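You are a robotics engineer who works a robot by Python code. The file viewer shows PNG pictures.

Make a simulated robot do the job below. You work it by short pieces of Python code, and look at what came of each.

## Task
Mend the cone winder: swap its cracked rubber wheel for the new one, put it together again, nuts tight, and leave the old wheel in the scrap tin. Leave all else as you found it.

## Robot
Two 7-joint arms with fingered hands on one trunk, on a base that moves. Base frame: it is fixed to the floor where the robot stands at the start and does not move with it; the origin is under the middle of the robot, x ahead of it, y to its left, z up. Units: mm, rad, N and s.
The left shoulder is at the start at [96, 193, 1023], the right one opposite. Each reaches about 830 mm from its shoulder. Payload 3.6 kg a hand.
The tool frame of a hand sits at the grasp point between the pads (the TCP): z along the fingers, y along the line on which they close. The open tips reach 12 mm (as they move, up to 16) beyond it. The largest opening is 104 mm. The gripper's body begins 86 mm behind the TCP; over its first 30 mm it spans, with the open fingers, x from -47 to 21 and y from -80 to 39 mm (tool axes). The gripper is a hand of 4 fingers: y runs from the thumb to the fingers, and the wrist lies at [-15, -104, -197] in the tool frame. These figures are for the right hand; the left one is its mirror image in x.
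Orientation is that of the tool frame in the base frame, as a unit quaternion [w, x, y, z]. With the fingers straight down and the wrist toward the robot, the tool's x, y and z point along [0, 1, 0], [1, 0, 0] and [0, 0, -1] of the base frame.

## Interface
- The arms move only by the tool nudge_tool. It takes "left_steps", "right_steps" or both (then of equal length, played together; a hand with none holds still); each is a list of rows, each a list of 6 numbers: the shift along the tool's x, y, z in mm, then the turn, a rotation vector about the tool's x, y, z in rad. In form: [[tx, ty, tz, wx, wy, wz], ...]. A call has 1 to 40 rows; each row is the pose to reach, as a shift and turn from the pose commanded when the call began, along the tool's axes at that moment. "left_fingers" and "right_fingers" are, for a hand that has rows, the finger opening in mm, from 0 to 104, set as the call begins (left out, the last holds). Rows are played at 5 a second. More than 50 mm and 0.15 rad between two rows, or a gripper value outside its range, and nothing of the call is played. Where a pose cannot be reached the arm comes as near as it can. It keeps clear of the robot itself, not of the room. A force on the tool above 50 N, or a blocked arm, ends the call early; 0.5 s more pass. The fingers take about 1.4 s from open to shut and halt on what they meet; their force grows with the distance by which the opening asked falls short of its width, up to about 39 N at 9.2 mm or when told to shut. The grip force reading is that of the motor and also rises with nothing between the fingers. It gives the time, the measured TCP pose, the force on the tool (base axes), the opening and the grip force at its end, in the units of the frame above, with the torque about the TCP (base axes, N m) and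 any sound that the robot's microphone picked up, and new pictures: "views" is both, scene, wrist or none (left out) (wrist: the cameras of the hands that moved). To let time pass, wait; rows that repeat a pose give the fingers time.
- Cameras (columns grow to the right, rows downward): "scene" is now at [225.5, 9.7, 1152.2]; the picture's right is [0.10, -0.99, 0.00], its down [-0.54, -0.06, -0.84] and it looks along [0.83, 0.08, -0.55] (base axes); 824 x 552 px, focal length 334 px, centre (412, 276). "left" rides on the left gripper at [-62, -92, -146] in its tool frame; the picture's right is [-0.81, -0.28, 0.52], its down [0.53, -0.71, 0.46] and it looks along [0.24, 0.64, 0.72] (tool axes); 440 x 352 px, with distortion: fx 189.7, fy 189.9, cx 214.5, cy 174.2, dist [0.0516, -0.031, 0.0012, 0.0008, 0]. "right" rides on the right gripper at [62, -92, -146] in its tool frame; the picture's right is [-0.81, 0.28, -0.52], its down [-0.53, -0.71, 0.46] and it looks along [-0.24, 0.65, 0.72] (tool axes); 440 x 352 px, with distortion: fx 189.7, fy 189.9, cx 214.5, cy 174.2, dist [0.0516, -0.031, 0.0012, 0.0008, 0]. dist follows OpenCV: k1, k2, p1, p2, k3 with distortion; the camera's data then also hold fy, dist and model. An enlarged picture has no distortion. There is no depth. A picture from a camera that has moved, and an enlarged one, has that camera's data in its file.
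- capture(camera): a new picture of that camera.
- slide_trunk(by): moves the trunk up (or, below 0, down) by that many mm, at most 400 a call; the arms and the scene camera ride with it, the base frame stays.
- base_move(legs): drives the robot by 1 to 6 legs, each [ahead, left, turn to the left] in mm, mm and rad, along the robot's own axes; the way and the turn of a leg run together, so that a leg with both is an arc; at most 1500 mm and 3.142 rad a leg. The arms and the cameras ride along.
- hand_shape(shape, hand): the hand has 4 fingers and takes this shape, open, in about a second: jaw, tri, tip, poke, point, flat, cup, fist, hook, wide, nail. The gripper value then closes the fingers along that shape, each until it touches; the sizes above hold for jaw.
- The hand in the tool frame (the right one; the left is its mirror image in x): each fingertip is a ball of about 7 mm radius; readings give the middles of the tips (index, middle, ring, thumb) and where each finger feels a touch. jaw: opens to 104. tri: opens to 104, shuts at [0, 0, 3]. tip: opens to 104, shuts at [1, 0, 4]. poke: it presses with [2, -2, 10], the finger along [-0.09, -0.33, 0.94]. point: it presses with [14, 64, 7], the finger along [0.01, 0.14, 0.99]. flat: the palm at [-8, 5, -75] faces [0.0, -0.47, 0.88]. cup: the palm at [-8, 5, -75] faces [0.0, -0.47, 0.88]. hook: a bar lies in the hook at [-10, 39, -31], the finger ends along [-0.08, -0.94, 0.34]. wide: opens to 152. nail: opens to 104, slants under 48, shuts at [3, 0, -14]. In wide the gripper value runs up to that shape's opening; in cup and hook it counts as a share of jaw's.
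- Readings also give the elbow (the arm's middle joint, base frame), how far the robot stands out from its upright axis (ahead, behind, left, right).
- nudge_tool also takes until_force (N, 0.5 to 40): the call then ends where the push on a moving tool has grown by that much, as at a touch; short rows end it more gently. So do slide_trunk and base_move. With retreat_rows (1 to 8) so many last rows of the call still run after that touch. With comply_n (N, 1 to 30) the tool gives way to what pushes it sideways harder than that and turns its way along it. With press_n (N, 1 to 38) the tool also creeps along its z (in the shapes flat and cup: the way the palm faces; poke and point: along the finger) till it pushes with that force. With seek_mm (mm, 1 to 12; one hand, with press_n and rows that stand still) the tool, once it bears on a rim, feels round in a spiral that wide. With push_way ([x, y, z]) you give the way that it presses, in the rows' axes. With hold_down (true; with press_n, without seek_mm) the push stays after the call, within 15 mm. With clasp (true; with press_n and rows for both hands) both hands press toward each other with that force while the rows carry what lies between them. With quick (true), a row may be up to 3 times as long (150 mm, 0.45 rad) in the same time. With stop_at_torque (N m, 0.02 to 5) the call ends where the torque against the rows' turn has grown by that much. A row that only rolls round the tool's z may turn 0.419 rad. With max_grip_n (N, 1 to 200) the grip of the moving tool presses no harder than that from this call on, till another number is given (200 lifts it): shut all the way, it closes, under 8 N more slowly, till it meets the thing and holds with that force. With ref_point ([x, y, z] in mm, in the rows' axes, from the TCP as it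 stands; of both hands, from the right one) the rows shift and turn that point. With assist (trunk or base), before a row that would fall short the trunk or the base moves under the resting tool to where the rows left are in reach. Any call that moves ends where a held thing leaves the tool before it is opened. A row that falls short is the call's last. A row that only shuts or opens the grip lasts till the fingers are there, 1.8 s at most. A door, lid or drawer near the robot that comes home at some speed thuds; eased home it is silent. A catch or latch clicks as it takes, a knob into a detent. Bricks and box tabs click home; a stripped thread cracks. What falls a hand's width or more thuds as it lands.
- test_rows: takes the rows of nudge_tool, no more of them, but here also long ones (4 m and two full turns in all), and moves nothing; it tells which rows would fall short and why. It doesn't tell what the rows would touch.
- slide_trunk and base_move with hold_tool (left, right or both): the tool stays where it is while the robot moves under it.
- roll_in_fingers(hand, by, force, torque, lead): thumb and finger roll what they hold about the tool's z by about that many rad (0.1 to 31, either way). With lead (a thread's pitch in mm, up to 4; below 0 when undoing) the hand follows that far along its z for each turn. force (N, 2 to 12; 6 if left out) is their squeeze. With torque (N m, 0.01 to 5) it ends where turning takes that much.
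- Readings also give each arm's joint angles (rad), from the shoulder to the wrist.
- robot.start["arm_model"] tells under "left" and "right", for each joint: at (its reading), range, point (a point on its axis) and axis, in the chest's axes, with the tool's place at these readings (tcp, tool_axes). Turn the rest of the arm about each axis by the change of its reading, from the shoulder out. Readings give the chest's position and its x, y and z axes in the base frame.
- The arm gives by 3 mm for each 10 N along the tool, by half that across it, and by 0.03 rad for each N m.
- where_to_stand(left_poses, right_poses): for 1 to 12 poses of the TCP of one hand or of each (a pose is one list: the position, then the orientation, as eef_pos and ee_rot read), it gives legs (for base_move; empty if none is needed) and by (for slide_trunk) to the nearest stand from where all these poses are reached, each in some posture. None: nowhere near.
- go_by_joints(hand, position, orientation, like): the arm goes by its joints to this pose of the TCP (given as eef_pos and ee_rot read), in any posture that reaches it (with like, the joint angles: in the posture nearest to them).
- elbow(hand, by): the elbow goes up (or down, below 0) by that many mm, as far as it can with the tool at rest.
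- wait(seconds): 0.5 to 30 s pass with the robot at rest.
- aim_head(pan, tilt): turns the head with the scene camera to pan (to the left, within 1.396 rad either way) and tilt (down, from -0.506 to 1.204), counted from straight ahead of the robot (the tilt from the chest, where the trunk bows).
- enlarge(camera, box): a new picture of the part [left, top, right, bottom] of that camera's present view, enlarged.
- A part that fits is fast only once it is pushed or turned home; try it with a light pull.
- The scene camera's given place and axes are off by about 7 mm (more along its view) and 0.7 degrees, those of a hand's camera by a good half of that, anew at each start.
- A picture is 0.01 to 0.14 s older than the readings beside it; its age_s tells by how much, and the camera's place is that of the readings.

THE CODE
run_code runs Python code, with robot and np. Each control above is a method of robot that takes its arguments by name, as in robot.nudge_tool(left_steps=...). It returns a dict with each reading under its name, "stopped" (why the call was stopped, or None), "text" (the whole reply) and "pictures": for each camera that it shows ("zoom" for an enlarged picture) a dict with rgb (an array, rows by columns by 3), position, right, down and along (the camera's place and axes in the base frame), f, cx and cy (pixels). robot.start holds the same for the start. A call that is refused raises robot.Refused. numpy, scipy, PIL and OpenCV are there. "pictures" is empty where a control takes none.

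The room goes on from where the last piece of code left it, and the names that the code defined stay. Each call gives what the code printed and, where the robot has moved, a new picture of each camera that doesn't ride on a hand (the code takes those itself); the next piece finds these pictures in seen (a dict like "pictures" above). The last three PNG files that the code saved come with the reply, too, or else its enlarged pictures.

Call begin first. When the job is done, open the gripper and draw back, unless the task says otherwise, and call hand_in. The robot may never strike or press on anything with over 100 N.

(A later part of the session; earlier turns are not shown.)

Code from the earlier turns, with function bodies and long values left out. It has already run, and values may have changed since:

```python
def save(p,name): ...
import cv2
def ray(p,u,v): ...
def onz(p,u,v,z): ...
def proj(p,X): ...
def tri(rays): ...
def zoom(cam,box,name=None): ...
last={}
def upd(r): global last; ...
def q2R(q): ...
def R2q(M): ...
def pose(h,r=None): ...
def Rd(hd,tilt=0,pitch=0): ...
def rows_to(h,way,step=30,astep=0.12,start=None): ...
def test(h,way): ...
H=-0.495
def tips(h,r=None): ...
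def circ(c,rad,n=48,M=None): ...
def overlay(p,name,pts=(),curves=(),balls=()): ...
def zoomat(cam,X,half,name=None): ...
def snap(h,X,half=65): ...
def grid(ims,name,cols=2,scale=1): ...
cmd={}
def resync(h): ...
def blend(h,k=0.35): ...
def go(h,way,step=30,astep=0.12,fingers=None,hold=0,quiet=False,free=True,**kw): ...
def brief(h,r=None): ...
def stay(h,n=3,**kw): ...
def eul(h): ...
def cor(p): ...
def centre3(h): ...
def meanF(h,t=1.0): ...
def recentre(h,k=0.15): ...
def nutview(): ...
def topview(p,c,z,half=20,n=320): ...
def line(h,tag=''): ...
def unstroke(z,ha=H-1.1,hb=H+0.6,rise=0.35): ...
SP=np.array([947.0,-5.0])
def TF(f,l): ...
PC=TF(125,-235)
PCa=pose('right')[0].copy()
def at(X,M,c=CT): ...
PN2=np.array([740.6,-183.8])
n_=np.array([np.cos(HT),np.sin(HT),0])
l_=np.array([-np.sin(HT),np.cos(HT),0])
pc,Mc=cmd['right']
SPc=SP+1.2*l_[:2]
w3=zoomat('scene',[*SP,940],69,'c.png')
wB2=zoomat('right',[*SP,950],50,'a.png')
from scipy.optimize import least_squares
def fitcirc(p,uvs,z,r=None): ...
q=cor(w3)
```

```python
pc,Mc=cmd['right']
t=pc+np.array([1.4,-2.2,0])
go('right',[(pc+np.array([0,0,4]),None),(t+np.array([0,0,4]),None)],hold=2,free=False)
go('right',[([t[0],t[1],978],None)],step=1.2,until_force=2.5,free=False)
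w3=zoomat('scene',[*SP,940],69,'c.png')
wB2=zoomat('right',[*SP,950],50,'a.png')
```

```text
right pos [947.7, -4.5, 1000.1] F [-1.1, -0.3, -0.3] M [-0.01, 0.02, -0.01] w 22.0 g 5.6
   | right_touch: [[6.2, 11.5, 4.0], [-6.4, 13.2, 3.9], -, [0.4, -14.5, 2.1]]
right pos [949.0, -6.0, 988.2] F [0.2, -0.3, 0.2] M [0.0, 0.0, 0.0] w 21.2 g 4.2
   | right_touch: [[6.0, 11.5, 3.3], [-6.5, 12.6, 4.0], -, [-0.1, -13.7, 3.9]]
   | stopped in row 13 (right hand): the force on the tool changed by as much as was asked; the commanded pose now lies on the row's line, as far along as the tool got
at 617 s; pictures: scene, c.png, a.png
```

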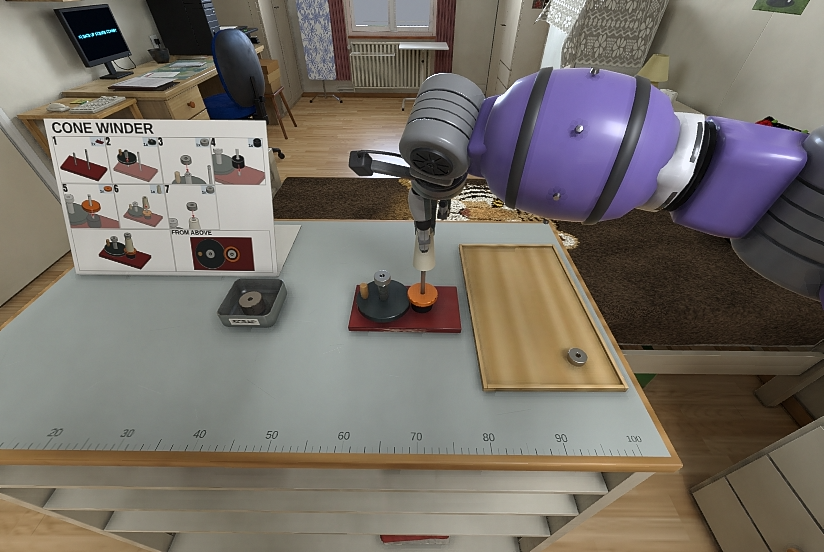

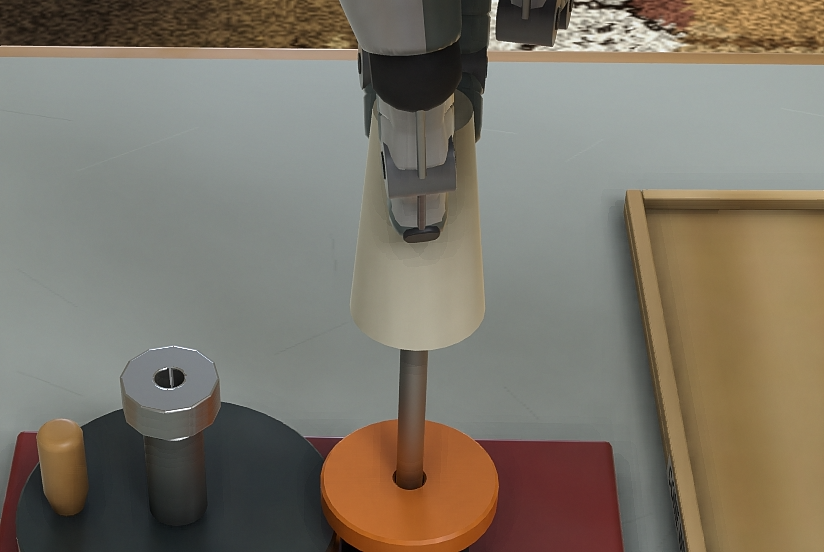

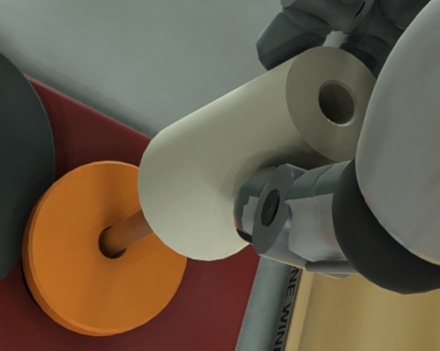

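```python
pc,Mc=cmd['right']
t=pc+0.7*l_-0.4*n_
go('right',[(t,None)],hold=1,free=False)
go('right',[([t[0],t[1],960],None)],step=1.5,until_force=3.5,free=False,hold=1)
if not last['stopped']:
    t=recentre('right',0.3)
    go('right',[([t[0],t[1],930],None)],step=2,until_force=3.5,free=False,hold=1)
w3=zoomat('scene',[*SP,900],69,'c.png')
wB2=zoomat('right',[*SP,920],50,'a.png')
```

```text
right pos [949.0, -5.9, 988.0] F [0.4, 0.0, 1.1] M [0.03, 0.02, 0.01] w 22.8 g 5.1
   | right_touch: [[5.1, 12.3, 3.9], [-5.3, 12.2, 4.2], -, [-0.5, -14.8, 3.0]]
right pos [948.7, -5.6, 961.4] F [-0.6, -0.8, -0.8] M [0.01, 0.04, -0.01] w 22.7 g 5.0
   | right_touch: [[4.4, 12.9, 3.1], [-5.4, 12.6, 4.3], -, [0.9, -14.1, 3.0]]
right pos [948.5, -5.9, 928.9] F [-0.2, 0.2, -0.6] M [0.0, -0.02, -0.02] w 21.2 g 2.5
   | right_touch: [[5.3, 12.1, 3.4], [-5.5, 12.1, 5.0], -, [-0.5, -14.6, 4.1]]
at 626 s; pictures: scene, c.png, a.png
```

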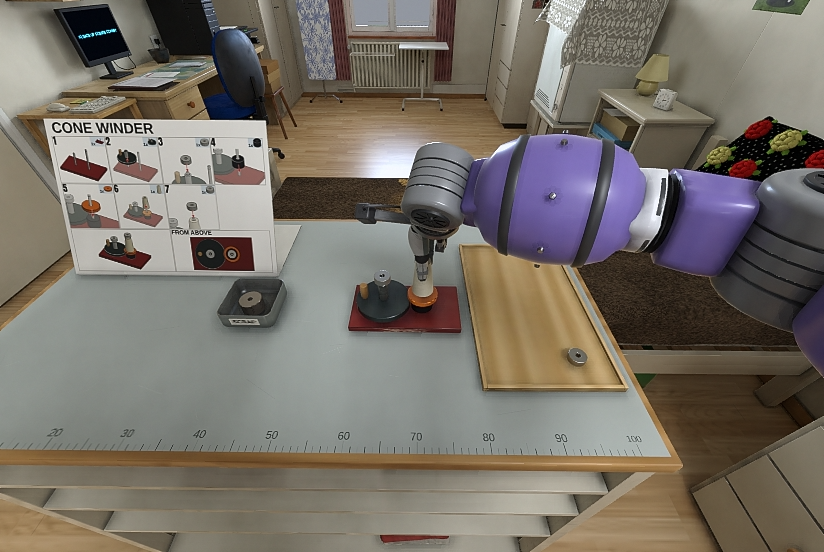

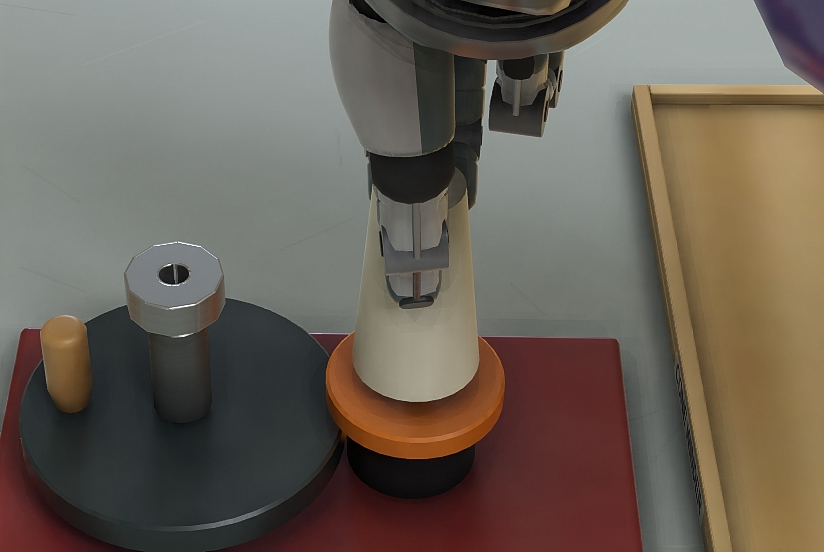

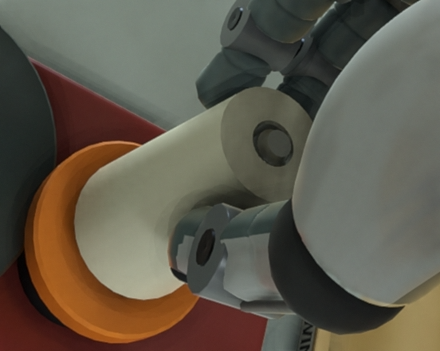

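```python
pc,Mc=cmd['right']
go('right',[([pc[0],pc[1],915],None)],step=1.2,until_force=2.5,free=False)
stay('right',4,fingers=48,free=False)
go('right',[([*SP,1000],Rd(H))],step=10,hold=2)
w3=zoomat('scene',[*SP,920],69,'c.png')
wS=zoomat('right',[*SP,945],40,'a.png')
go('right',[([*PN2,1000],Rd(H)),([*PN2,880],Rd(H))],step=25,hold=2,fingers=44)
wn2=zoomat('right',[*PN2,838],40,'b.png')
```

```text
right pos [948.2, -4.4, 922.0] F [-0.4, -0.7, -0.5] M [0.0, -0.01, 0.01] w 21.1 g 7.3
   | right_touch: [[5.7, 11.9, 5.2], [-5.3, 11.8, 4.0], -, [1.5, -14.0, 3.0]]
   | stopped in row 10 (right hand): the force on the tool changed by as much as was asked; the commanded pose now lies on the row's line, as far along as the tool got
right pos [947.9, -4.0, 921.7] F [1.0, 0.4, 0.0] M [0.0, -0.01, -0.01] w 47.4 g 0.1
right pos [947.7, -5.4, 1001.2] F [0.4, 0.0, 0.1] M [-0.01, -0.01, 0.01] w 47.4 g 0.1
right pos [739.1, -183.2, 879.3] F [-0.1, 0.0, 0.2] M [-0.02, -0.02, 0.01] w 43.0 g 0.1
at 636 s; pictures: scene, c.png, a.png, b.png
```

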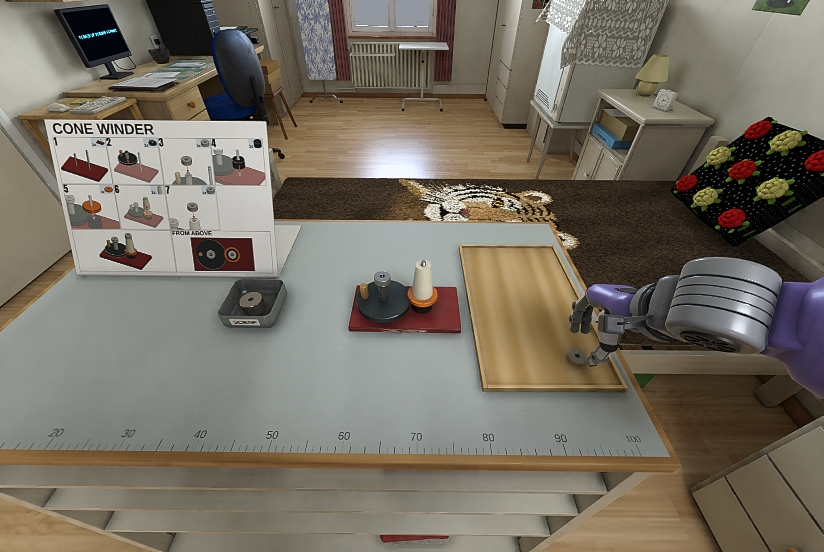

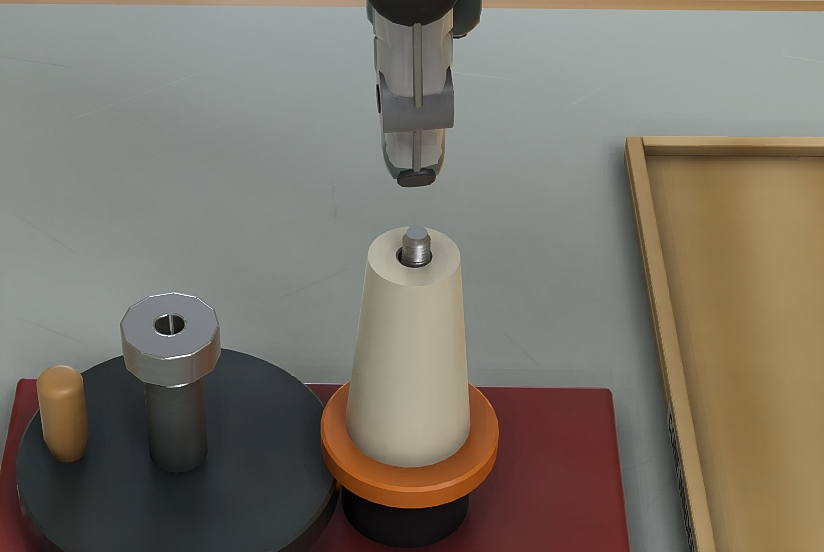

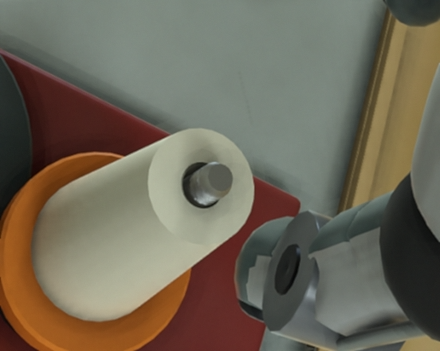

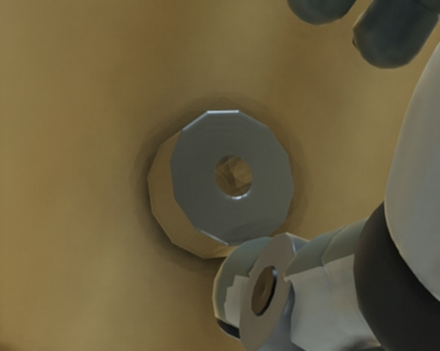

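```python
a=onz(wn2,233,177,841); print(a, onz(wS,216,178,945))
PN3=0.5*a[:2]+0.5*np.array([740.4,-183.7])
go('right',[([*PN3,850],Rd(H))],step=8,hold=2)
go('right',[([*PN3,839.3],Rd(H))],step=1.5,hold=1,until_force=2.5)
stay('right',6,fingers=19,free=False)
w1=zoomat('right',pose('right')[0],40,'a.png')
pc,Mc=cmd['right']
go('right',[(pc+np.array([0,0,25]),None)],step=5,free=False)
go('right',[([*PN2,1000],Rd(H)),([*SP,1000],Rd(H))],step=20,hold=2)
go('right',[([*SP,966],Rd(H))],step=6,hold=2,until_force=3)
wB2=zoomat('right',[*SP,955],40,'b.png')
w3=zoomat('scene',[*SP,940],69,'c.png')
print(last['right_fingertips'])
```

```text
[ 739.563 -185.037  841.   ] [947.131  -3.81  945.   ]
right pos [740.4, -182.7, 849.4] F [0.0, -0.6, -0.4] M [0.02, -0.02, -0.03] w 43.0 g 0.0
right pos [739.2, -185.3, 839.7] F [0.2, 0.9, 0.1] M [0.02, -0.01, -0.01] w 43.0 g 0.1
right pos [739.7, -185.2, 839.6] F [1.2, -0.6, 1.0] M [0.01, -0.01, -0.05] w 22.2 g 14.1
   | right_touch: [[7.1, 15.1, 4.2], [-6.8, 12.6, 2.6], -, [-0.2, -12.1, 3.2]]
right pos [739.9, -185.6, 865.0] F [0.7, 0.2, -0.7] M [-0.01, 0.02, -0.01] w 22.3 g 15.6
   | right_touch: [[5.8, 16.2, 3.5], [-6.4, 12.8, 2.7], -, [-0.1, -11.3, 2.1]]
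right pos [949.4, -6.4, 1000.2] F [-0.3, 1.2, -0.7] M [-0.02, -0.04, -0.01] w 23.2 g 18.5
   | right_touch: [[5.9, 15.4, 2.5], [-7.4, 12.8, 2.8], -, [-0.2, -12.2, 1.7]]
right pos [947.3, -6.4, 965.3] F [-0.2, -0.3, 0.3] M [0.0, 0.04, -0.03] w 23.1 g 17.8
   | right_touch: [[5.6, 16.5, 3.1], [-7.0, 13.2, 2.8], -, [-0.2, -12.0, 2.0]]
[[9.3, 19.3, 3.5], [-9.2, 17.4, 3.5], [-25.4, -5.4, -66.3], [-0.7, -16.6, 2.0]]
at 650 s; pictures: scene, a.png, b.png, c.png
```

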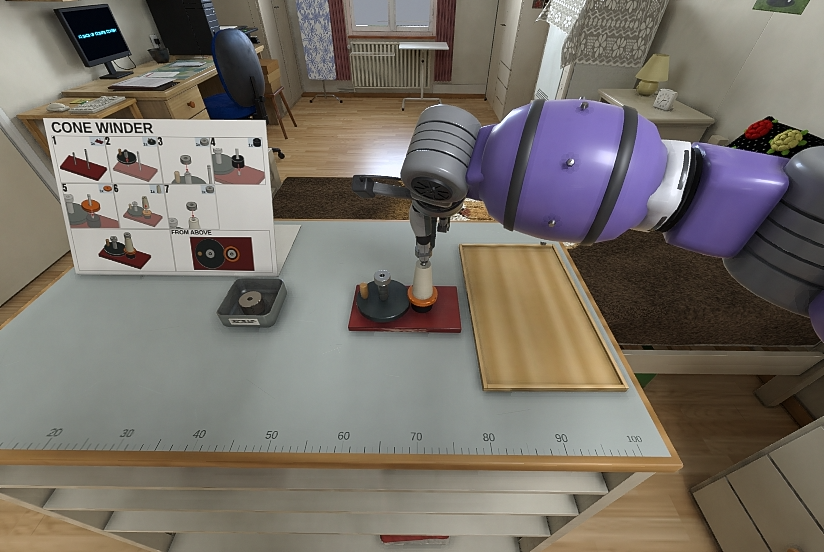

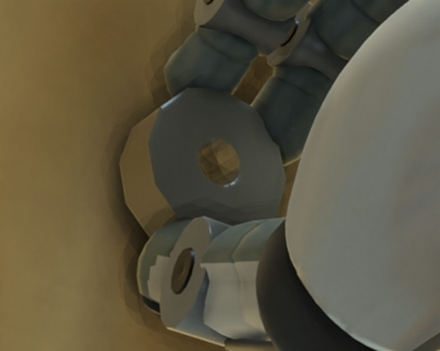

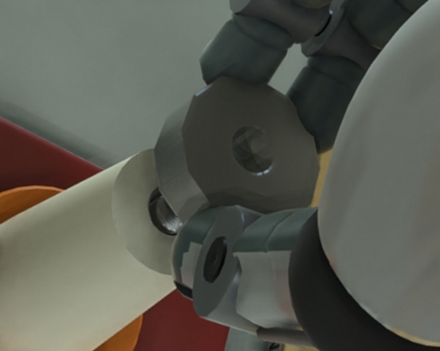

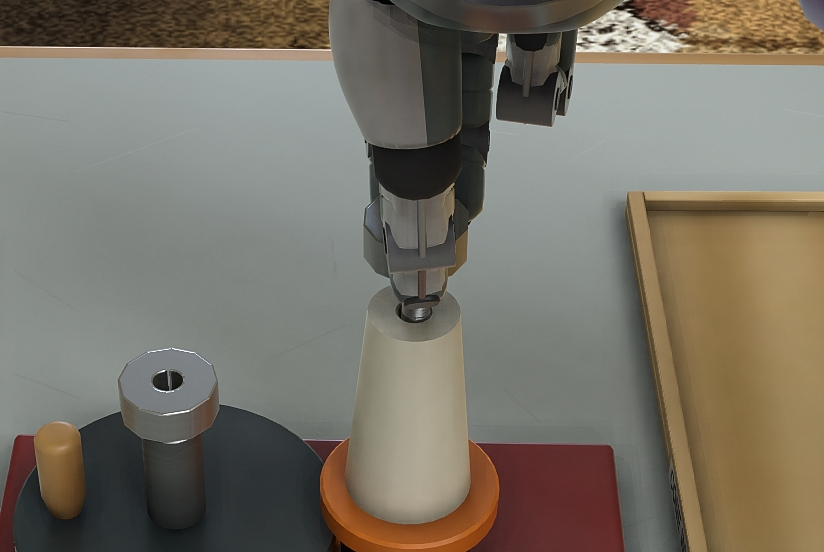

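```python
print('nut',onz(wB2,253,151,966.7))
print('cone top',fitcirc(wB2,[(112,205),(118,172),(140,152),(120,240),(145,267),(170,274)],937,13.2))
print('ref cone top',fitcirc(wS,[(148,180),(160,145),(197,128),(240,150),(254,190),(235,235),(200,245),(160,220)],937),'spindle',onz(wS,216,178,945))
print(cmd['right'][0],centre3('right'))
```

```text
nut [947.951  -5.4   966.7  ]
cone top (array([946.567,  -5.697,  15.   ]), np.float64(0.6380772907616308))
ref cone top (array([947.61 ,  -4.346,  12.525]), np.float64(0.15961355019983614)) spindle [947.131  -3.81  945.   ]
[947.105  -5.49  965.755] (array([949.954,  -5.878]), np.float64(18.827250959710682))
at 650 s; pictures: none, as the robot has not moved
```

```python
pc,Mc=cmd['right']
t=pc+np.array([-1.3,0.7,0])
go('right',[(t,None)],hold=2,free=False)
go('right',[([t[0],t[1],948],None)],step=0.8,until_force=3,free=False)
wB2=zoomat('right',[*SP,950],32,'b.png')
w3=zoomat('scene',[*SP,940],69,'c.png')
print(last['right_fingertips'],centre3('right'))
```

```text
right pos [945.8, -5.0, 965.8] F [-0.1, 0.1, -0.7] M [0.0, 0.01, -0.01] w 23.4 g 19.3
   | right_touch: [[6.0, 14.7, 2.6], [-7.3, 13.3, 3.5], -, [-0.4, -12.4, 2.3]]
right pos [946.9, -5.5, 954.1] F [-0.5, -0.5, 1.1] M [0.0, 0.02, 0.04] w 23.4 g 18.8
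   | right_touch: [[5.8, 14.5, 2.9], [-6.2, 13.0, 2.9], -, [0.2, -11.6, 2.0]]
   | stopped in row 20 (right hand): the force on the tool changed by as much as was asked; the commanded pose now lies on the row's line, as far along as the tool got
[[9.3, 19.3, 3.5], [-9.2, 17.4, 3.5], [-25.4, -5.4, -66.3], [-1.3, -17.1, 2.6]] (array([949.3  ,  -4.811]), np.float64(19.102359262413916))
at 655 s; pictures: scene, b.png, c.png
```

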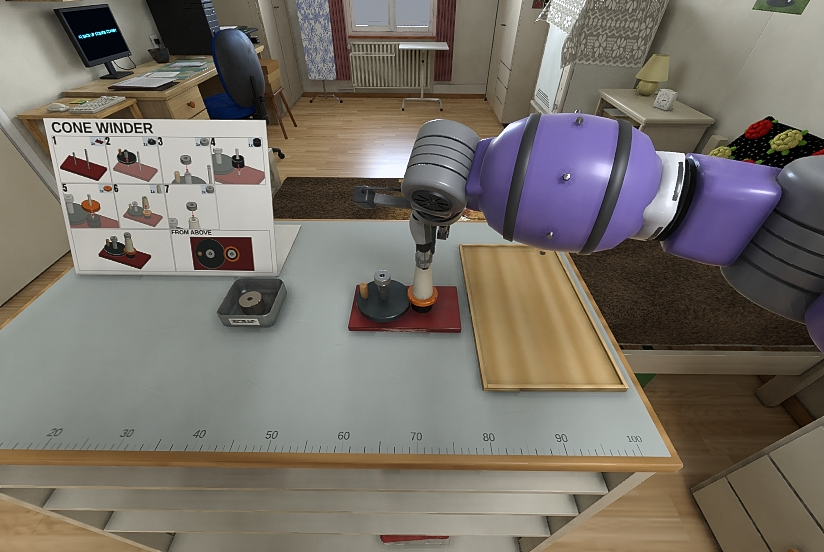

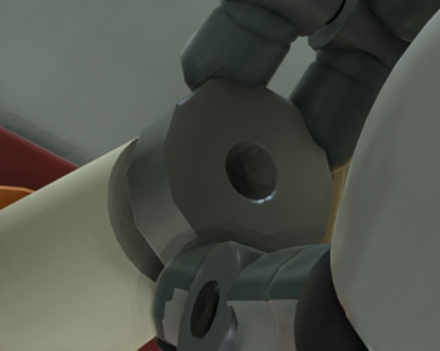

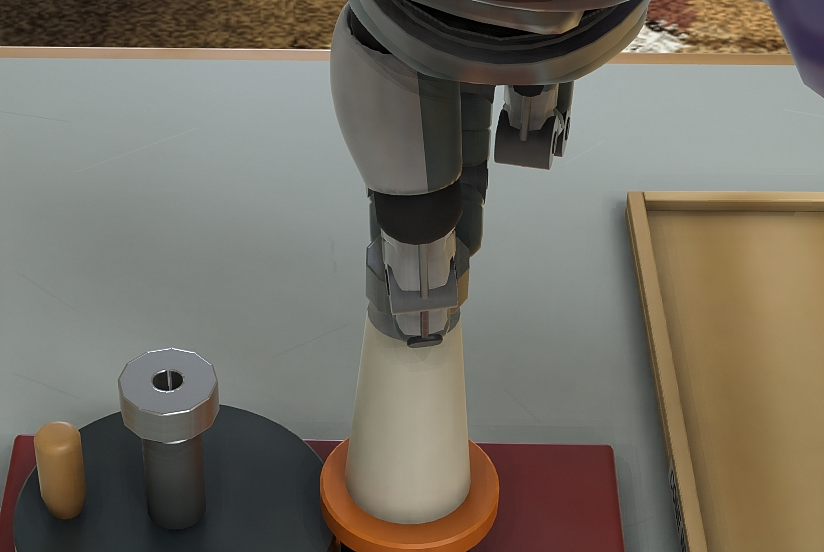

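```python
pc,Mc=cmd['right']
cT=np.array([0.3,1.2,0]); C=pc+Mc@cT; print(C)
def rot_about(C,ha,hb,cT,dz=0,da=0.1):
    n=int(np.ceil(abs(hb-ha)/da)); way=[]
    for i in range(1,n+1):
        M=Rd(ha+(hb-ha)*i/n); way.append((C+np.array([0,0,dz*i/n])-M@cT,M))
    return way
C[2]-=0.6
go('right',rot_about(C,H,H+0.5,cT),astep=0.2,hold=1,free=False,stop_at_torque=0.15)
go('right',rot_about(C,H+0.5,H-1.1,cT,dz=-0.4),astep=0.2,hold=2,free=False,stop_at_torque=0.15)
print(last['right_fingertips'])
pc,Mc=cmd['right']
wB2=zoomat('right',[*SP,950],32,'b.png')
w3=zoomat('scene',[*SP,940],69,'c.png')
```

```text
[948.097  -5.812 954.109]
right pos [945.8, -7.9, 953.2] F [-0.3, -0.9, -0.9] M [0.01, -0.02, -0.16] w 22.0 g 19.6
   | right_touch: [[7.1, 14.7, 4.1], [-6.4, 13.0, 3.0], -, [3.2, -13.3, 1.4]]
   | stopped in row 5 (right hand): the torque grew by the amount asked; the commanded pose is now the measured one
right pos [944.1, -3.5, 952.6] F [-10.8, -0.1, 1.1] M [-0.04, 0.05, -0.02] w 23.3 g 17.8
   | right_touch: [[7.1, 15.4, 3.0], [-4.7, 11.9, 3.0], -, [0.7, -12.1, 2.4]]
[[8.2, 20.1, 3.3], [-9.4, 16.4, 2.5], [-25.4, -5.4, -66.3], [-1.5, -16.3, 1.8]]
at 661 s; pictures: scene, b.png, c.png
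```

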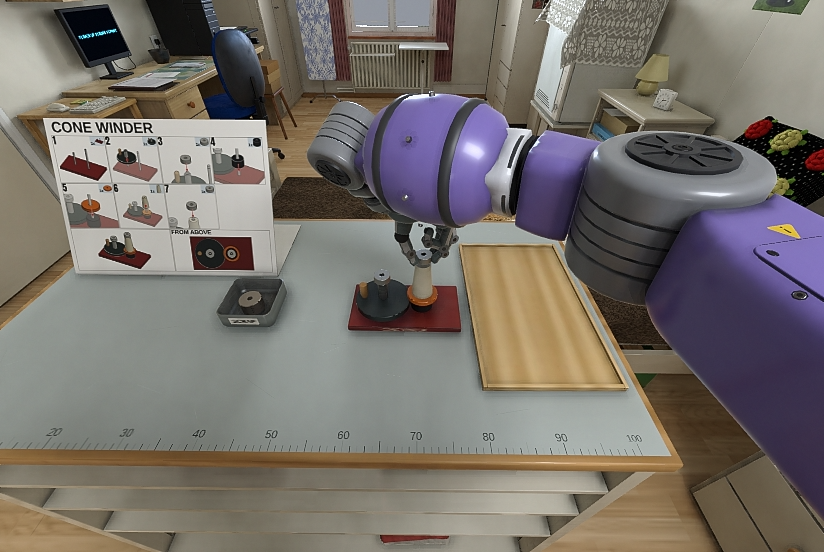

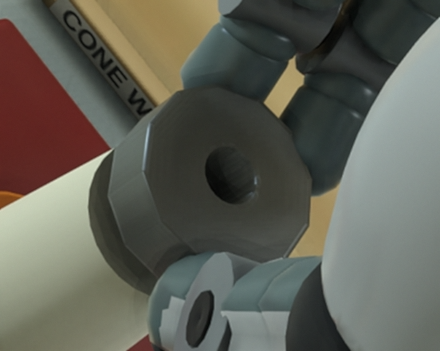

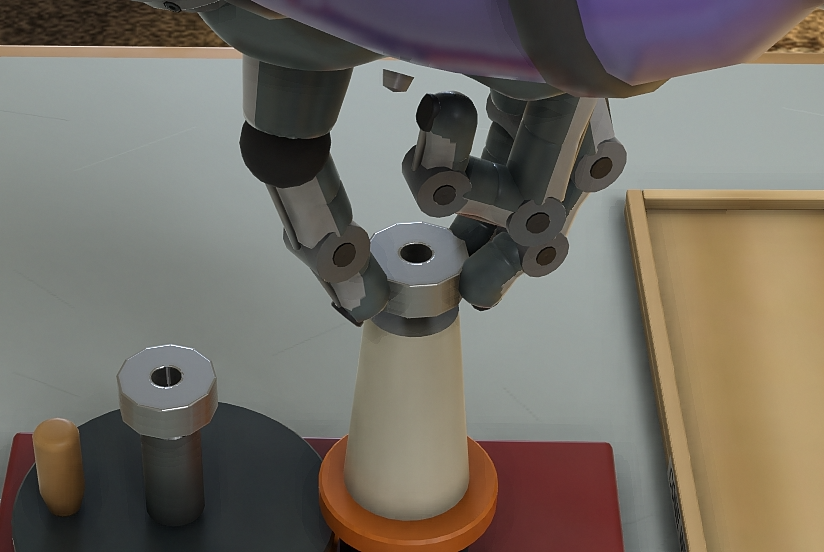

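```python
for i in range(3):
    go('right',[(recentre('right',0.22),None)],hold=2,free=False,quiet=True); line('right','centre')
    if np.linalg.norm(last['right_wrist_force'][:2])<1.5: break
pc,Mc=cmd['right']; print(pc,pose('right')[0])
go('right',[(pc+np.array([0,0,2.5]),None)],hold=3,free=False,quiet=True); line('right','pull')
go('right',[(pc,None)],hold=1,free=False,quiet=True); line('right','back')
w3=zoomat('scene',[*SP,940],69,'c.png')
```

```text
centre [944.6, -3.6, 951.9] F [-7.5, 1.4, 0.5] M [-0.04, 0.02, 0.0] w 22.9 g 15.2 [7.6, 19.6, 4.0] [-8.5, 15.0, 3.6] [1.6, -17.3, 1.8] 
centre [944.2, -3.2, 951.9] F [-5.1, 0.5, 1.0] M [-0.02, 0.0, 0.01] w 22.4 g 16.0 [7.6, 19.6, 4.0] [-9.0, 14.9, 1.7] [1.6, -17.3, 1.8] 
centre [942.5, -2.4, 951.8] F [-2.4, 0.3, -0.8] M [-0.07, 0.01, 0.01] w 22.9 g 12.7 [8.0, 20.1, 4.4] [-9.9, 16.1, 2.9] [1.6, -17.3, 1.8] 
[942.678  -4.209 953.109] [942.5  -2.4 951.8]
pull [942.9, -3.3, 953.0] F [-3.1, -0.5, -3.1] M [-0.02, 0.0, -0.04] w 21.4 g 12.0 [8.0, 20.1, 4.4] [-8.8, 14.9, 3.2] [0.1, -17.0, 2.0] 
back [943.1, -3.6, 952.5] F [-1.4, -0.3, 1.5] M [0.0, 0.02, -0.04] w 21.4 g 7.4 [8.0, 20.1, 4.4] [-8.8, 14.9, 3.2] [0.0, -17.5, 2.8]
at 666 s; pictures: scene, c.png
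```

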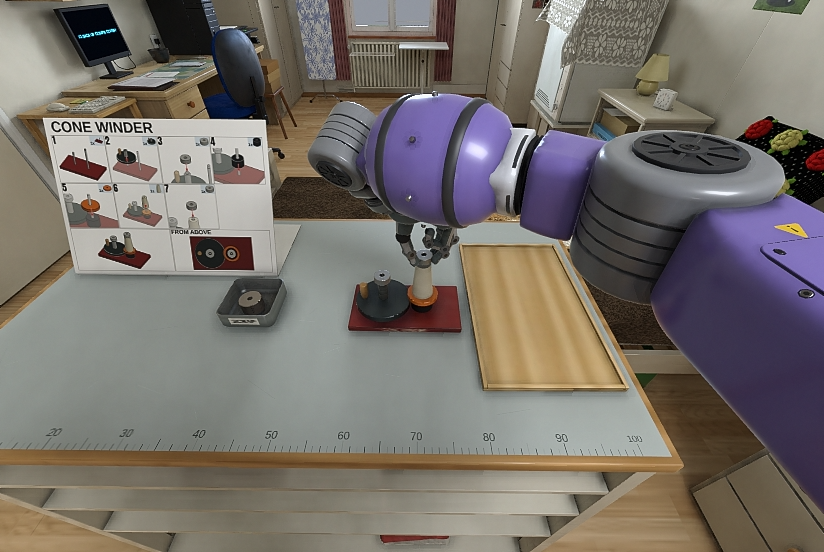

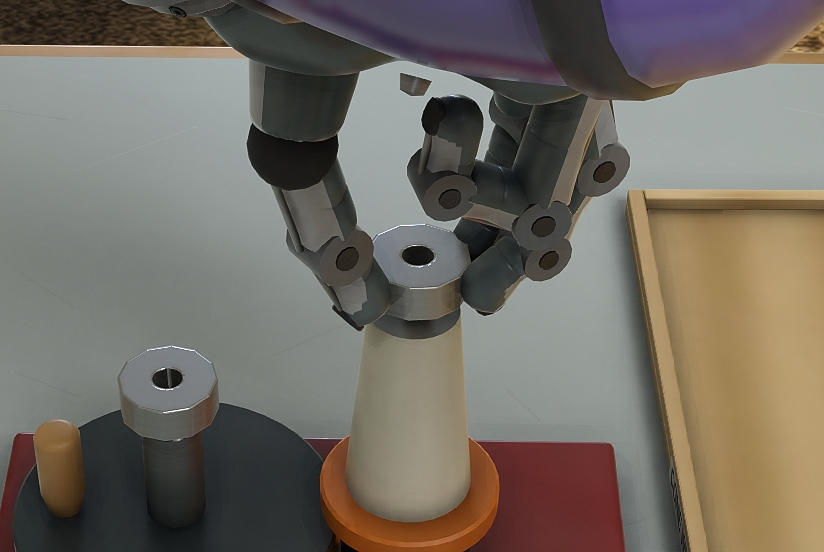

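```python
SP=np.array([947.2,-5.0]); ZN=952.0; turned=1.6
def instroke(z,ha=H+0.6,hb=H-1.1,drop=0.33,tq=0.1):
    global SP
    stay('right',2,fingers=40,free=False,quiet=True)
    go('right',[([*SP,z],Rd(ha))],astep=0.14,hold=1,quiet=True,free=False); blend('right',0.2)
    stay('right',4,fingers=19,free=False,quiet=True); line('right','grip')
    F=np.array(last['right_wrist_force'])
    h1=eul('right')[0]
    go('right',[([*SP,z-drop],Rd(hb))],astep=0.08,hold=2,free=False,quiet=True,stop_at_torque=tq); line('right','turn')
    return h1-eul('right')[0]
ims=[]
for i in range(6):
    d=instroke(ZN); turned+=d; ZN-=0.33*d/1.7
    ims.append(zoomat('scene',[*SP,940],69)['rgb'][150:450,270:570])
    if last['stopped'] or last['right_moment'][2]>0.08 or np.linalg.norm(last['right_wrist_force'])>7: break
print(turned,ZN)
grid(ims,'a.png',cols=3)
```

```text
grip [946.5, -4.5, 951.5] F [-2.0, -0.3, -0.3] M [0.02, 0.01, 0.0] w 22.0 g 11.6 [8.7, 17.8, 2.8] [-8.6, 16.8, 2.5] [-0.2, -19.2, 3.2] 
turn [947.4, -5.4, 951.4] F [3.4, 1.9, 1.6] M [-0.01, -0.03, -0.01] w 23.0 g 17.1 [8.7, 17.8, 2.8] [-8.6, 16.8, 2.5] [1.2, -18.6, 2.4] 
grip [947.5, -5.8, 949.8] F [-2.4, -0.2, -0.8] M [-0.02, -0.02, -0.02] w 22.2 g 11.4 [9.7, 17.4, 3.0] [-8.8, 16.9, 2.9] [0.5, -19.0, 3.4] 
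turn [948.5, -3.8, 951.1] F [2.1, 1.5, -0.2] M [-0.01, -0.03, 0.01] w 22.4 g 13.8 [7.7, 17.2, 3.5] [-8.8, 16.9, 2.9] [-0.3, -18.0, 2.3] 
grip [946.9, -4.9, 951.9] F [-2.0, -0.5, 0.2] M [0.01, -0.01, -0.05] w 21.6 g 9.9 [8.5, 16.9, 4.1] [-8.6, 17.7, 2.9] [-0.6, -19.4, 2.9] 
turn [946.6, -4.4, 951.4] F [3.3, 1.2, 0.2] M [-0.01, -0.01, 0.04] w 22.6 g 16.9 [8.8, 16.9, 3.3] [-7.9, 16.1, 3.0] [0.5, -17.8, 3.1] 
grip [946.4, -6.7, 951.0] F [-3.0, -0.2, 0.7] M [-0.01, -0.01, 0.0] w 22.7 g 18.0 [8.5, 17.9, 2.9] [-9.0, 17.7, 3.0] [1.1, -17.9, 1.0] 
turn [946.4, -4.4, 950.8] F [2.8, 1.9, 2.8] M [-0.03, -0.04, 0.0] w 21.4 g 14.5 [7.9, 17.3, 3.7] [-9.1, 16.3, 3.4] [1.2, -18.4, 2.4] 
grip [948.2, -5.5, 950.6] F [-1.5, 0.0, -0.2] M [-0.02, 0.01, 0.01] w 20.9 g 8.8 [9.5, 16.8, 3.9] [-8.4, 18.0, 2.7] [1.1, -18.5, 3.7] 
turn [947.8, -4.4, 949.8] F [1.4, 0.4, 0.5] M [0.0, 0.03, 0.05] w 21.9 g 12.9 [9.5, 16.8, 3.9] [-8.8, 18.6, 4.6] [0.2, -17.7, 3.4] 
grip [946.2, -5.0, 950.7] F [-0.6, -0.2, -0.3] M [0.0, 0.01, 0.04] w 22.1 g 8.1 [8.9, 18.2, 3.6] [-8.7, 18.2, 4.6] [0.1, -19.1, 3.1] 
turn [947.9, -5.7, 950.0] F [0.4, 0.0, 0.7] M [-0.03, 0.02, 0.07] w 22.6 g 9.5 [9.0, 17.3, 4.6] [-8.7, 18.0, 4.1] [0.1, -19.1, 3.1] 
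11.788438348527341 950.02224432058
at 737 s; pictures: scene, a.png
```

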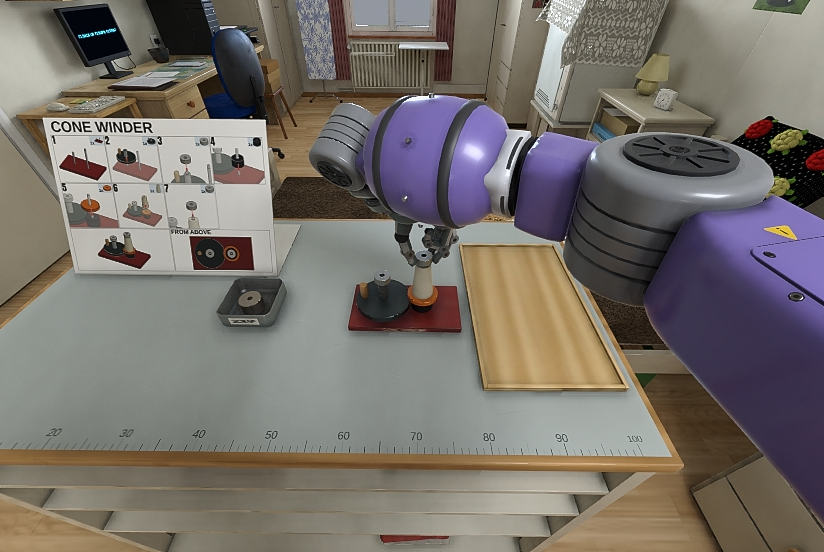

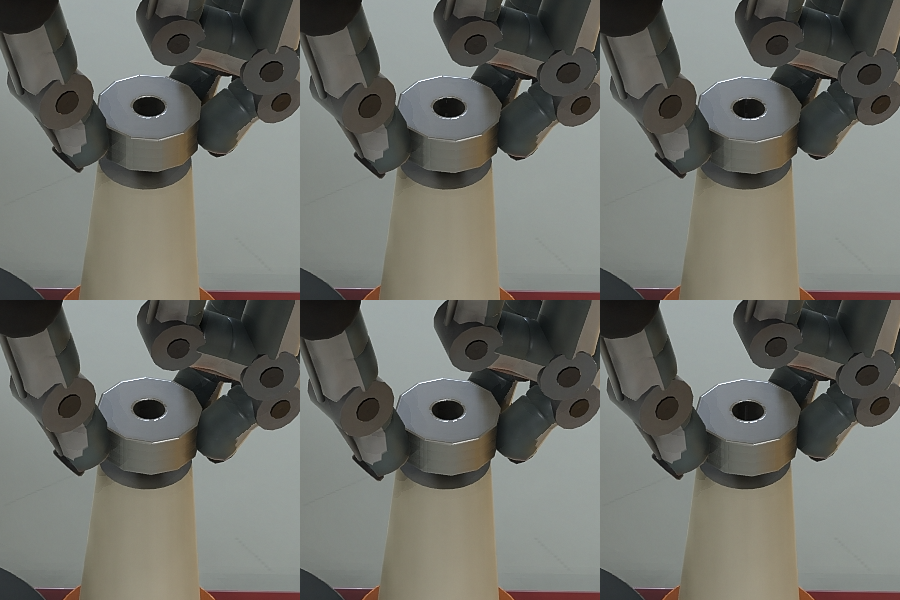

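```python
ims=[]
for i in range(7):
    d=instroke(ZN); turned+=d; ZN-=0.33*d/1.7
    ims.append(zoomat('scene',[*SP,940],69)['rgb'][150:450,270:570])
    if last['stopped'] or last['right_moment'][2]>0.09 or np.linalg.norm(last['right_wrist_force'])>7: break
print(turned,ZN,eul('right'))
grid(ims,'a.png',cols=3)
```

```text
grip [946.4, -4.3, 949.8] F [1.9, -1.2, 1.5] M [-0.02, -0.02, 0.02] w 22.2 g 13.3 [9.7, 16.5, 3.9] [-9.0, 18.2, 3.8] [-0.2, -18.7, 3.2] 
turn [947.5, -4.9, 949.4] F [4.3, 1.1, -0.5] M [0.01, -0.04, 0.0] w 22.3 g 12.0 [9.7, 16.5, 3.9] [-8.5, 15.8, 4.0] [0.2, -19.2, 3.4] 
grip [946.0, -5.8, 949.1] F [-0.1, -2.0, -0.2] M [-0.01, -0.01, -0.06] w 22.5 g 13.6 [9.5, 18.1, 4.2] [-9.6, 17.2, 2.6] [0.4, -18.5, 2.6] 
turn [947.4, -4.7, 948.3] F [-0.9, -0.2, 1.3] M [-0.01, 0.0, -0.02] w 21.8 g 12.3 [9.1, 16.9, 4.1] [-9.4, 17.2, 4.0] [0.5, -18.9, 2.7] 
grip [947.5, -3.9, 949.1] F [-0.5, 2.7, 0.6] M [0.0, -0.04, -0.02] w 22.6 g 13.8 [8.7, 16.9, 4.1] [-9.1, 18.0, 4.5] [1.1, -19.3, 1.5] 
turn [948.4, -5.7, 949.1] F [3.6, 0.5, 1.6] M [0.01, 0.01, 0.0] w 21.6 g 9.7 [9.3, 16.0, 3.6] [-7.7, 16.5, 3.2] [0.2, -19.9, 3.0] 
grip [948.1, -5.1, 948.9] F [-2.0, -0.9, -0.1] M [-0.01, 0.03, -0.03] w 22.0 g 8.5 [8.5, 17.0, 3.2] [-9.4, 16.9, 3.0] [0.2, -19.6, 3.4] 
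turn [947.8, -4.9, 950.3] F [-1.1, 1.3, -0.1] M [0.02, 0.02, 0.02] w 21.7 g 11.6 [9.0, 17.5, 4.1] [-8.6, 18.1, 3.8] [0.0, -18.9, 3.3] 
grip [947.4, -2.4, 947.6] F [-2.4, 3.0, 1.0] M [0.02, 0.01, -0.03] w 23.2 g 11.5 [8.3, 16.1, 3.0] [-8.9, 18.1, 3.7] [-0.1, -18.9, 3.5] 
turn [951.3, -3.4, 948.5] F [2.6, 0.2, -1.0] M [0.0, -0.06, 0.02] w 20.8 g 11.1 [8.9, 15.6, 2.8] [-8.2, 18.5, 4.4] [-0.7, -19.4, 3.0] stopped in row 15 (right hand): the torque grew by the amount asked; the commanded pose is now the measured one
19.687000894917297 948.4889939439278 (np.float64(-1.0012720187218995), array([ 0.008,  0.009, -1.   ]))
at 796 s; pictures: scene, a.png
```

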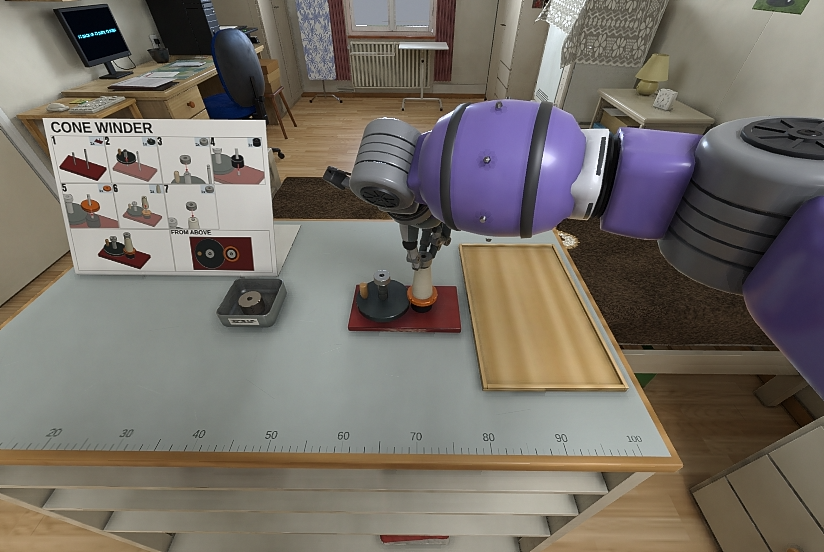

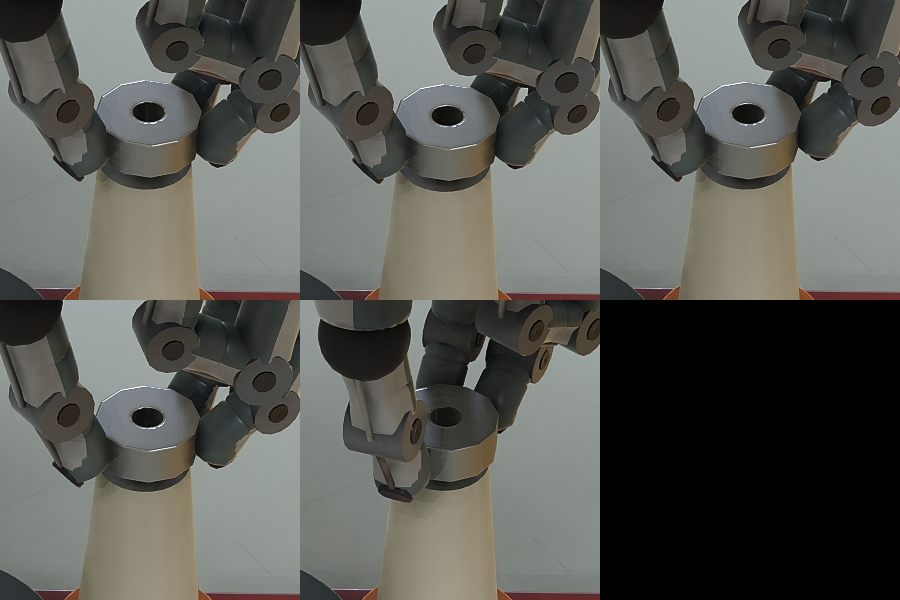

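```python
def tighten(C,z,hh,op=12,n=12,da=0.05,target=0.32,ztop=951.5,h='right'):
    zs=[]
    stay(h,2,fingers=40,free=False,quiet=True)
    go(h,[([*C,z],Rd(hh))],astep=0.14,hold=2,quiet=True); stay(h,2,quiet=True)
    zs.append(zoomat(h,[*C,ztop-1],32))
    stay(h,5,fingers=20,free=False,quiet=True); line(h,'grip')
    go(h,[(recentre(h,0.25),None)],hold=5,fingers=op,free=False,quiet=True); line(h,'squeeze')
    peak=0
    for k in range(n):
        hh-=da
        go(h,[(recentre(h),Rd(hh))],astep=0.025,hold=3,free=False,quiet=True); line(h,'%.2f'%hh)
        zs.append(zoomat(h,[*C,ztop-1],32))
        ft=last[h+'_fingertips']; m=last[h+'_moment'][2]; peak=max(peak,m)
        if last['stopped'] or np.linalg.norm(last[h+'_wrist_force'])>7 or abs(ft[3][0])>5.5 or m>target or (peak>0.15 and m<peak-0.1): break
    return zs,hh
zs,hh=tighten(SP,948.5,H+0.2,n=11)
grid([topview(z,SP,951.5) for z in zs],'a.png',cols=4)
```

```text
grip [944.8, -6.1, 947.1] F [1.7, -2.1, 0.2] M [-0.01, -0.02, 0.02] w 25.0 g 21.8 [9.3, 20.0, 3.7] [-8.9, 18.1, 3.1] [-1.4, -17.3, 1.9] 
!! off by [-1.48  -5.798 -0.488]
squeeze [943.8, -11.3, 948.0] F [-4.5, -10.3, 0.3] M [-0.02, -0.04, -0.05] w 18.9 g 27.1 [7.3, 19.8, 5.8] [-9.8, 11.3, 1.9] [-0.5, -14.9, 2.1] 
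-0.34 [942.9, -11.8, 949.1] F [-0.6, -8.0, -0.6] M [0.0, -0.05, -0.04] w 16.5 g 18.9 [9.0, 20.1, 4.5] [-9.3, 10.3, 1.3] [-1.2, -15.4, 1.9]
at 805 s; pictures: scene, a.png
```

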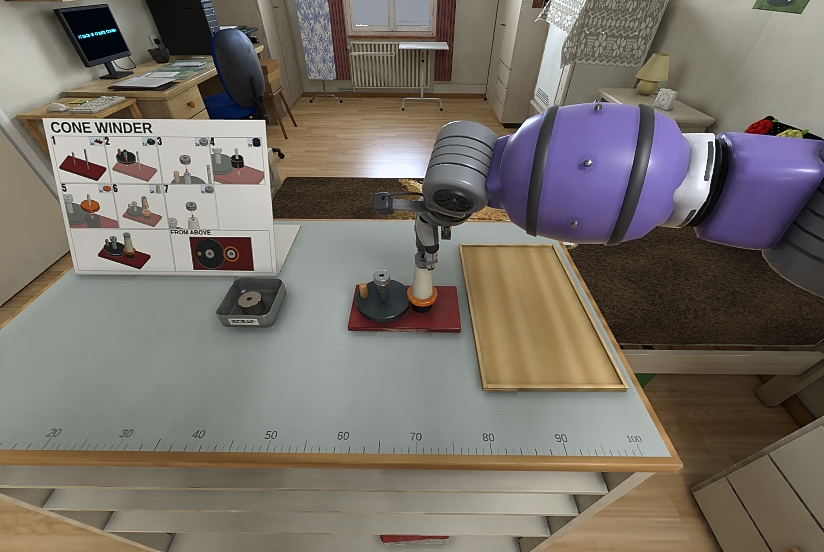

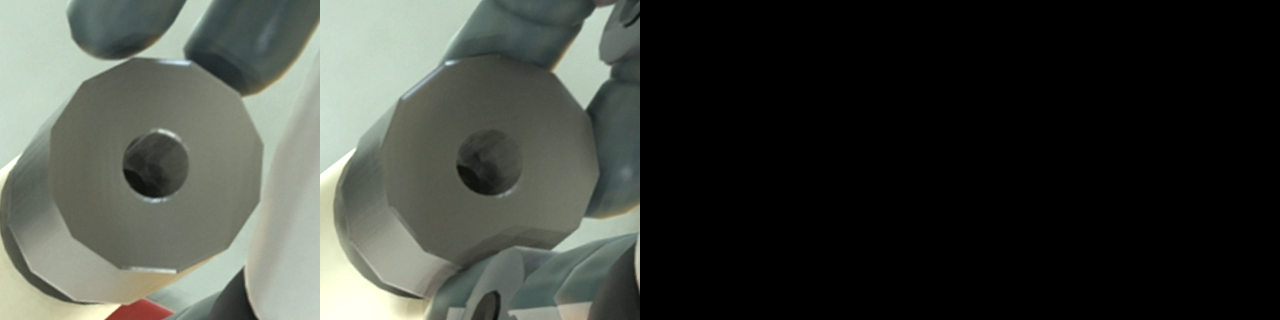

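```python
r=stay('right',3,fingers=42,free=False,views='wrist')
p,M=pose('right'); c=r['pictures']['right']
EXT={k:M.T@np.array(c[k]) for k in ('right','down','along')}; EXT['position']=M.T@(np.array(c['position'])-p); print(EXT)
def toolcam(z):
    q=dict(z); q.update(EXT); return q
_c=toolcam(c); _u,_v=proj(_c,[0,0,-2])[0]; BOX=[round(_u-32),round(_v-26),round(_u+32),round(_v+26)]
def holeintool(zt,show=None):
    z=toolcam(zoom('right',BOX)); n=321; half=20
    g=np.linspace(-half,half,n); Y,X=np.meshgrid(-g,-g,indexing='ij')
    P=np.stack([X.ravel(),Y.ravel(),np.full(n*n,zt)],1)
    uv=proj(z,P).reshape(n,n,2).astype(np.float32)
    im=cv2.remap(z['rgb'],uv[...,0],uv[...,1],cv2.INTER_LINEAR)
    gr=np.log(im.astype(np.float32).mean(2)+5)
    k=np.arange(-48,49)/8.; rr=np.hypot(*np.meshgrid(k,k))
    K=((rr>4.3)&(rr<5.6)).astype(np.float32); K/=K.sum(); K2=((rr<3.9)&(rr>2.4)).astype(np.float32); K-=K2/K2.sum()
    S=cv2.filter2D(gr,-1,K); S[np.hypot(X,Y)>7]=-9
    i,j=np.unravel_index(S.argmax(),S.shape)
    im=np.clip(im*1.8,0,255).astype(np.uint8).copy(); cv2.circle(im,(int(j),int(i)),33,(0,255,0),1); cv2.drawMarker(im,(160,160),(255,0,0),cv2.MARKER_CROSS,12)
    return np.array([X[i,j],Y[i,j]]),im
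def servo(ztop=951.5,tol=0.5,goal=(0,0),it=5):
    ims=[]
    for i in range(it):
        e,im=holeintool(-(ztop-pose('right')[0][2])); ims.append(im); e=e-np.array(goal); print('hole off',e,last['right_eef_pos'])
        if np.linalg.norm(e)<tol: break
        pc,Mc=cmd['right']; go('right',[(pc+Mc@np.array([e[0],e[1],0])*0.8,None)],hold=2,free=False,quiet=True)
    return ims
go('right',[([*SP,948.5],Rd(H+0.2))],hold=2)
ims=servo(); grid(ims,'a.png',cols=4)
w3=zoomat('scene',[*SP,900],90,'c.png')
```

```text
!! off by [-1.105 -6.653 -0.388]
right pos [943.5, -13.7, 948.1] F [-0.2, 0.1, -0.3] M [-0.02, -0.02, -0.02] w 42.5 g 0.1
{'right': array([-0.81 ,  0.275, -0.518]), 'down': array([-0.533, -0.713,  0.455]), 'along': array([-0.245,  0.644,  0.724]), 'position': array([  61.569,  -91.884, -146.986])}
right pos [946.5, -5.7, 949.5] F [-0.4, -1.2, 0.6] M [-0.02, 0.0, -0.03] w 42.5 g 0.0
hole off [-2.375 -0.125] [946.5, -5.7, 949.5]
hole off [ 1.5  -0.25] [944.8, -8.9, 948.4]
hole off [-0.5    0.125] [946.1, -4.8, 949.4]
hole off [-0.625  0.125] [946.0, -4.8, 949.4]
hole off [-0.5    0.125] [946.0, -4.9, 949.4]
at 813 s; pictures: scene, a.png, c.png
```

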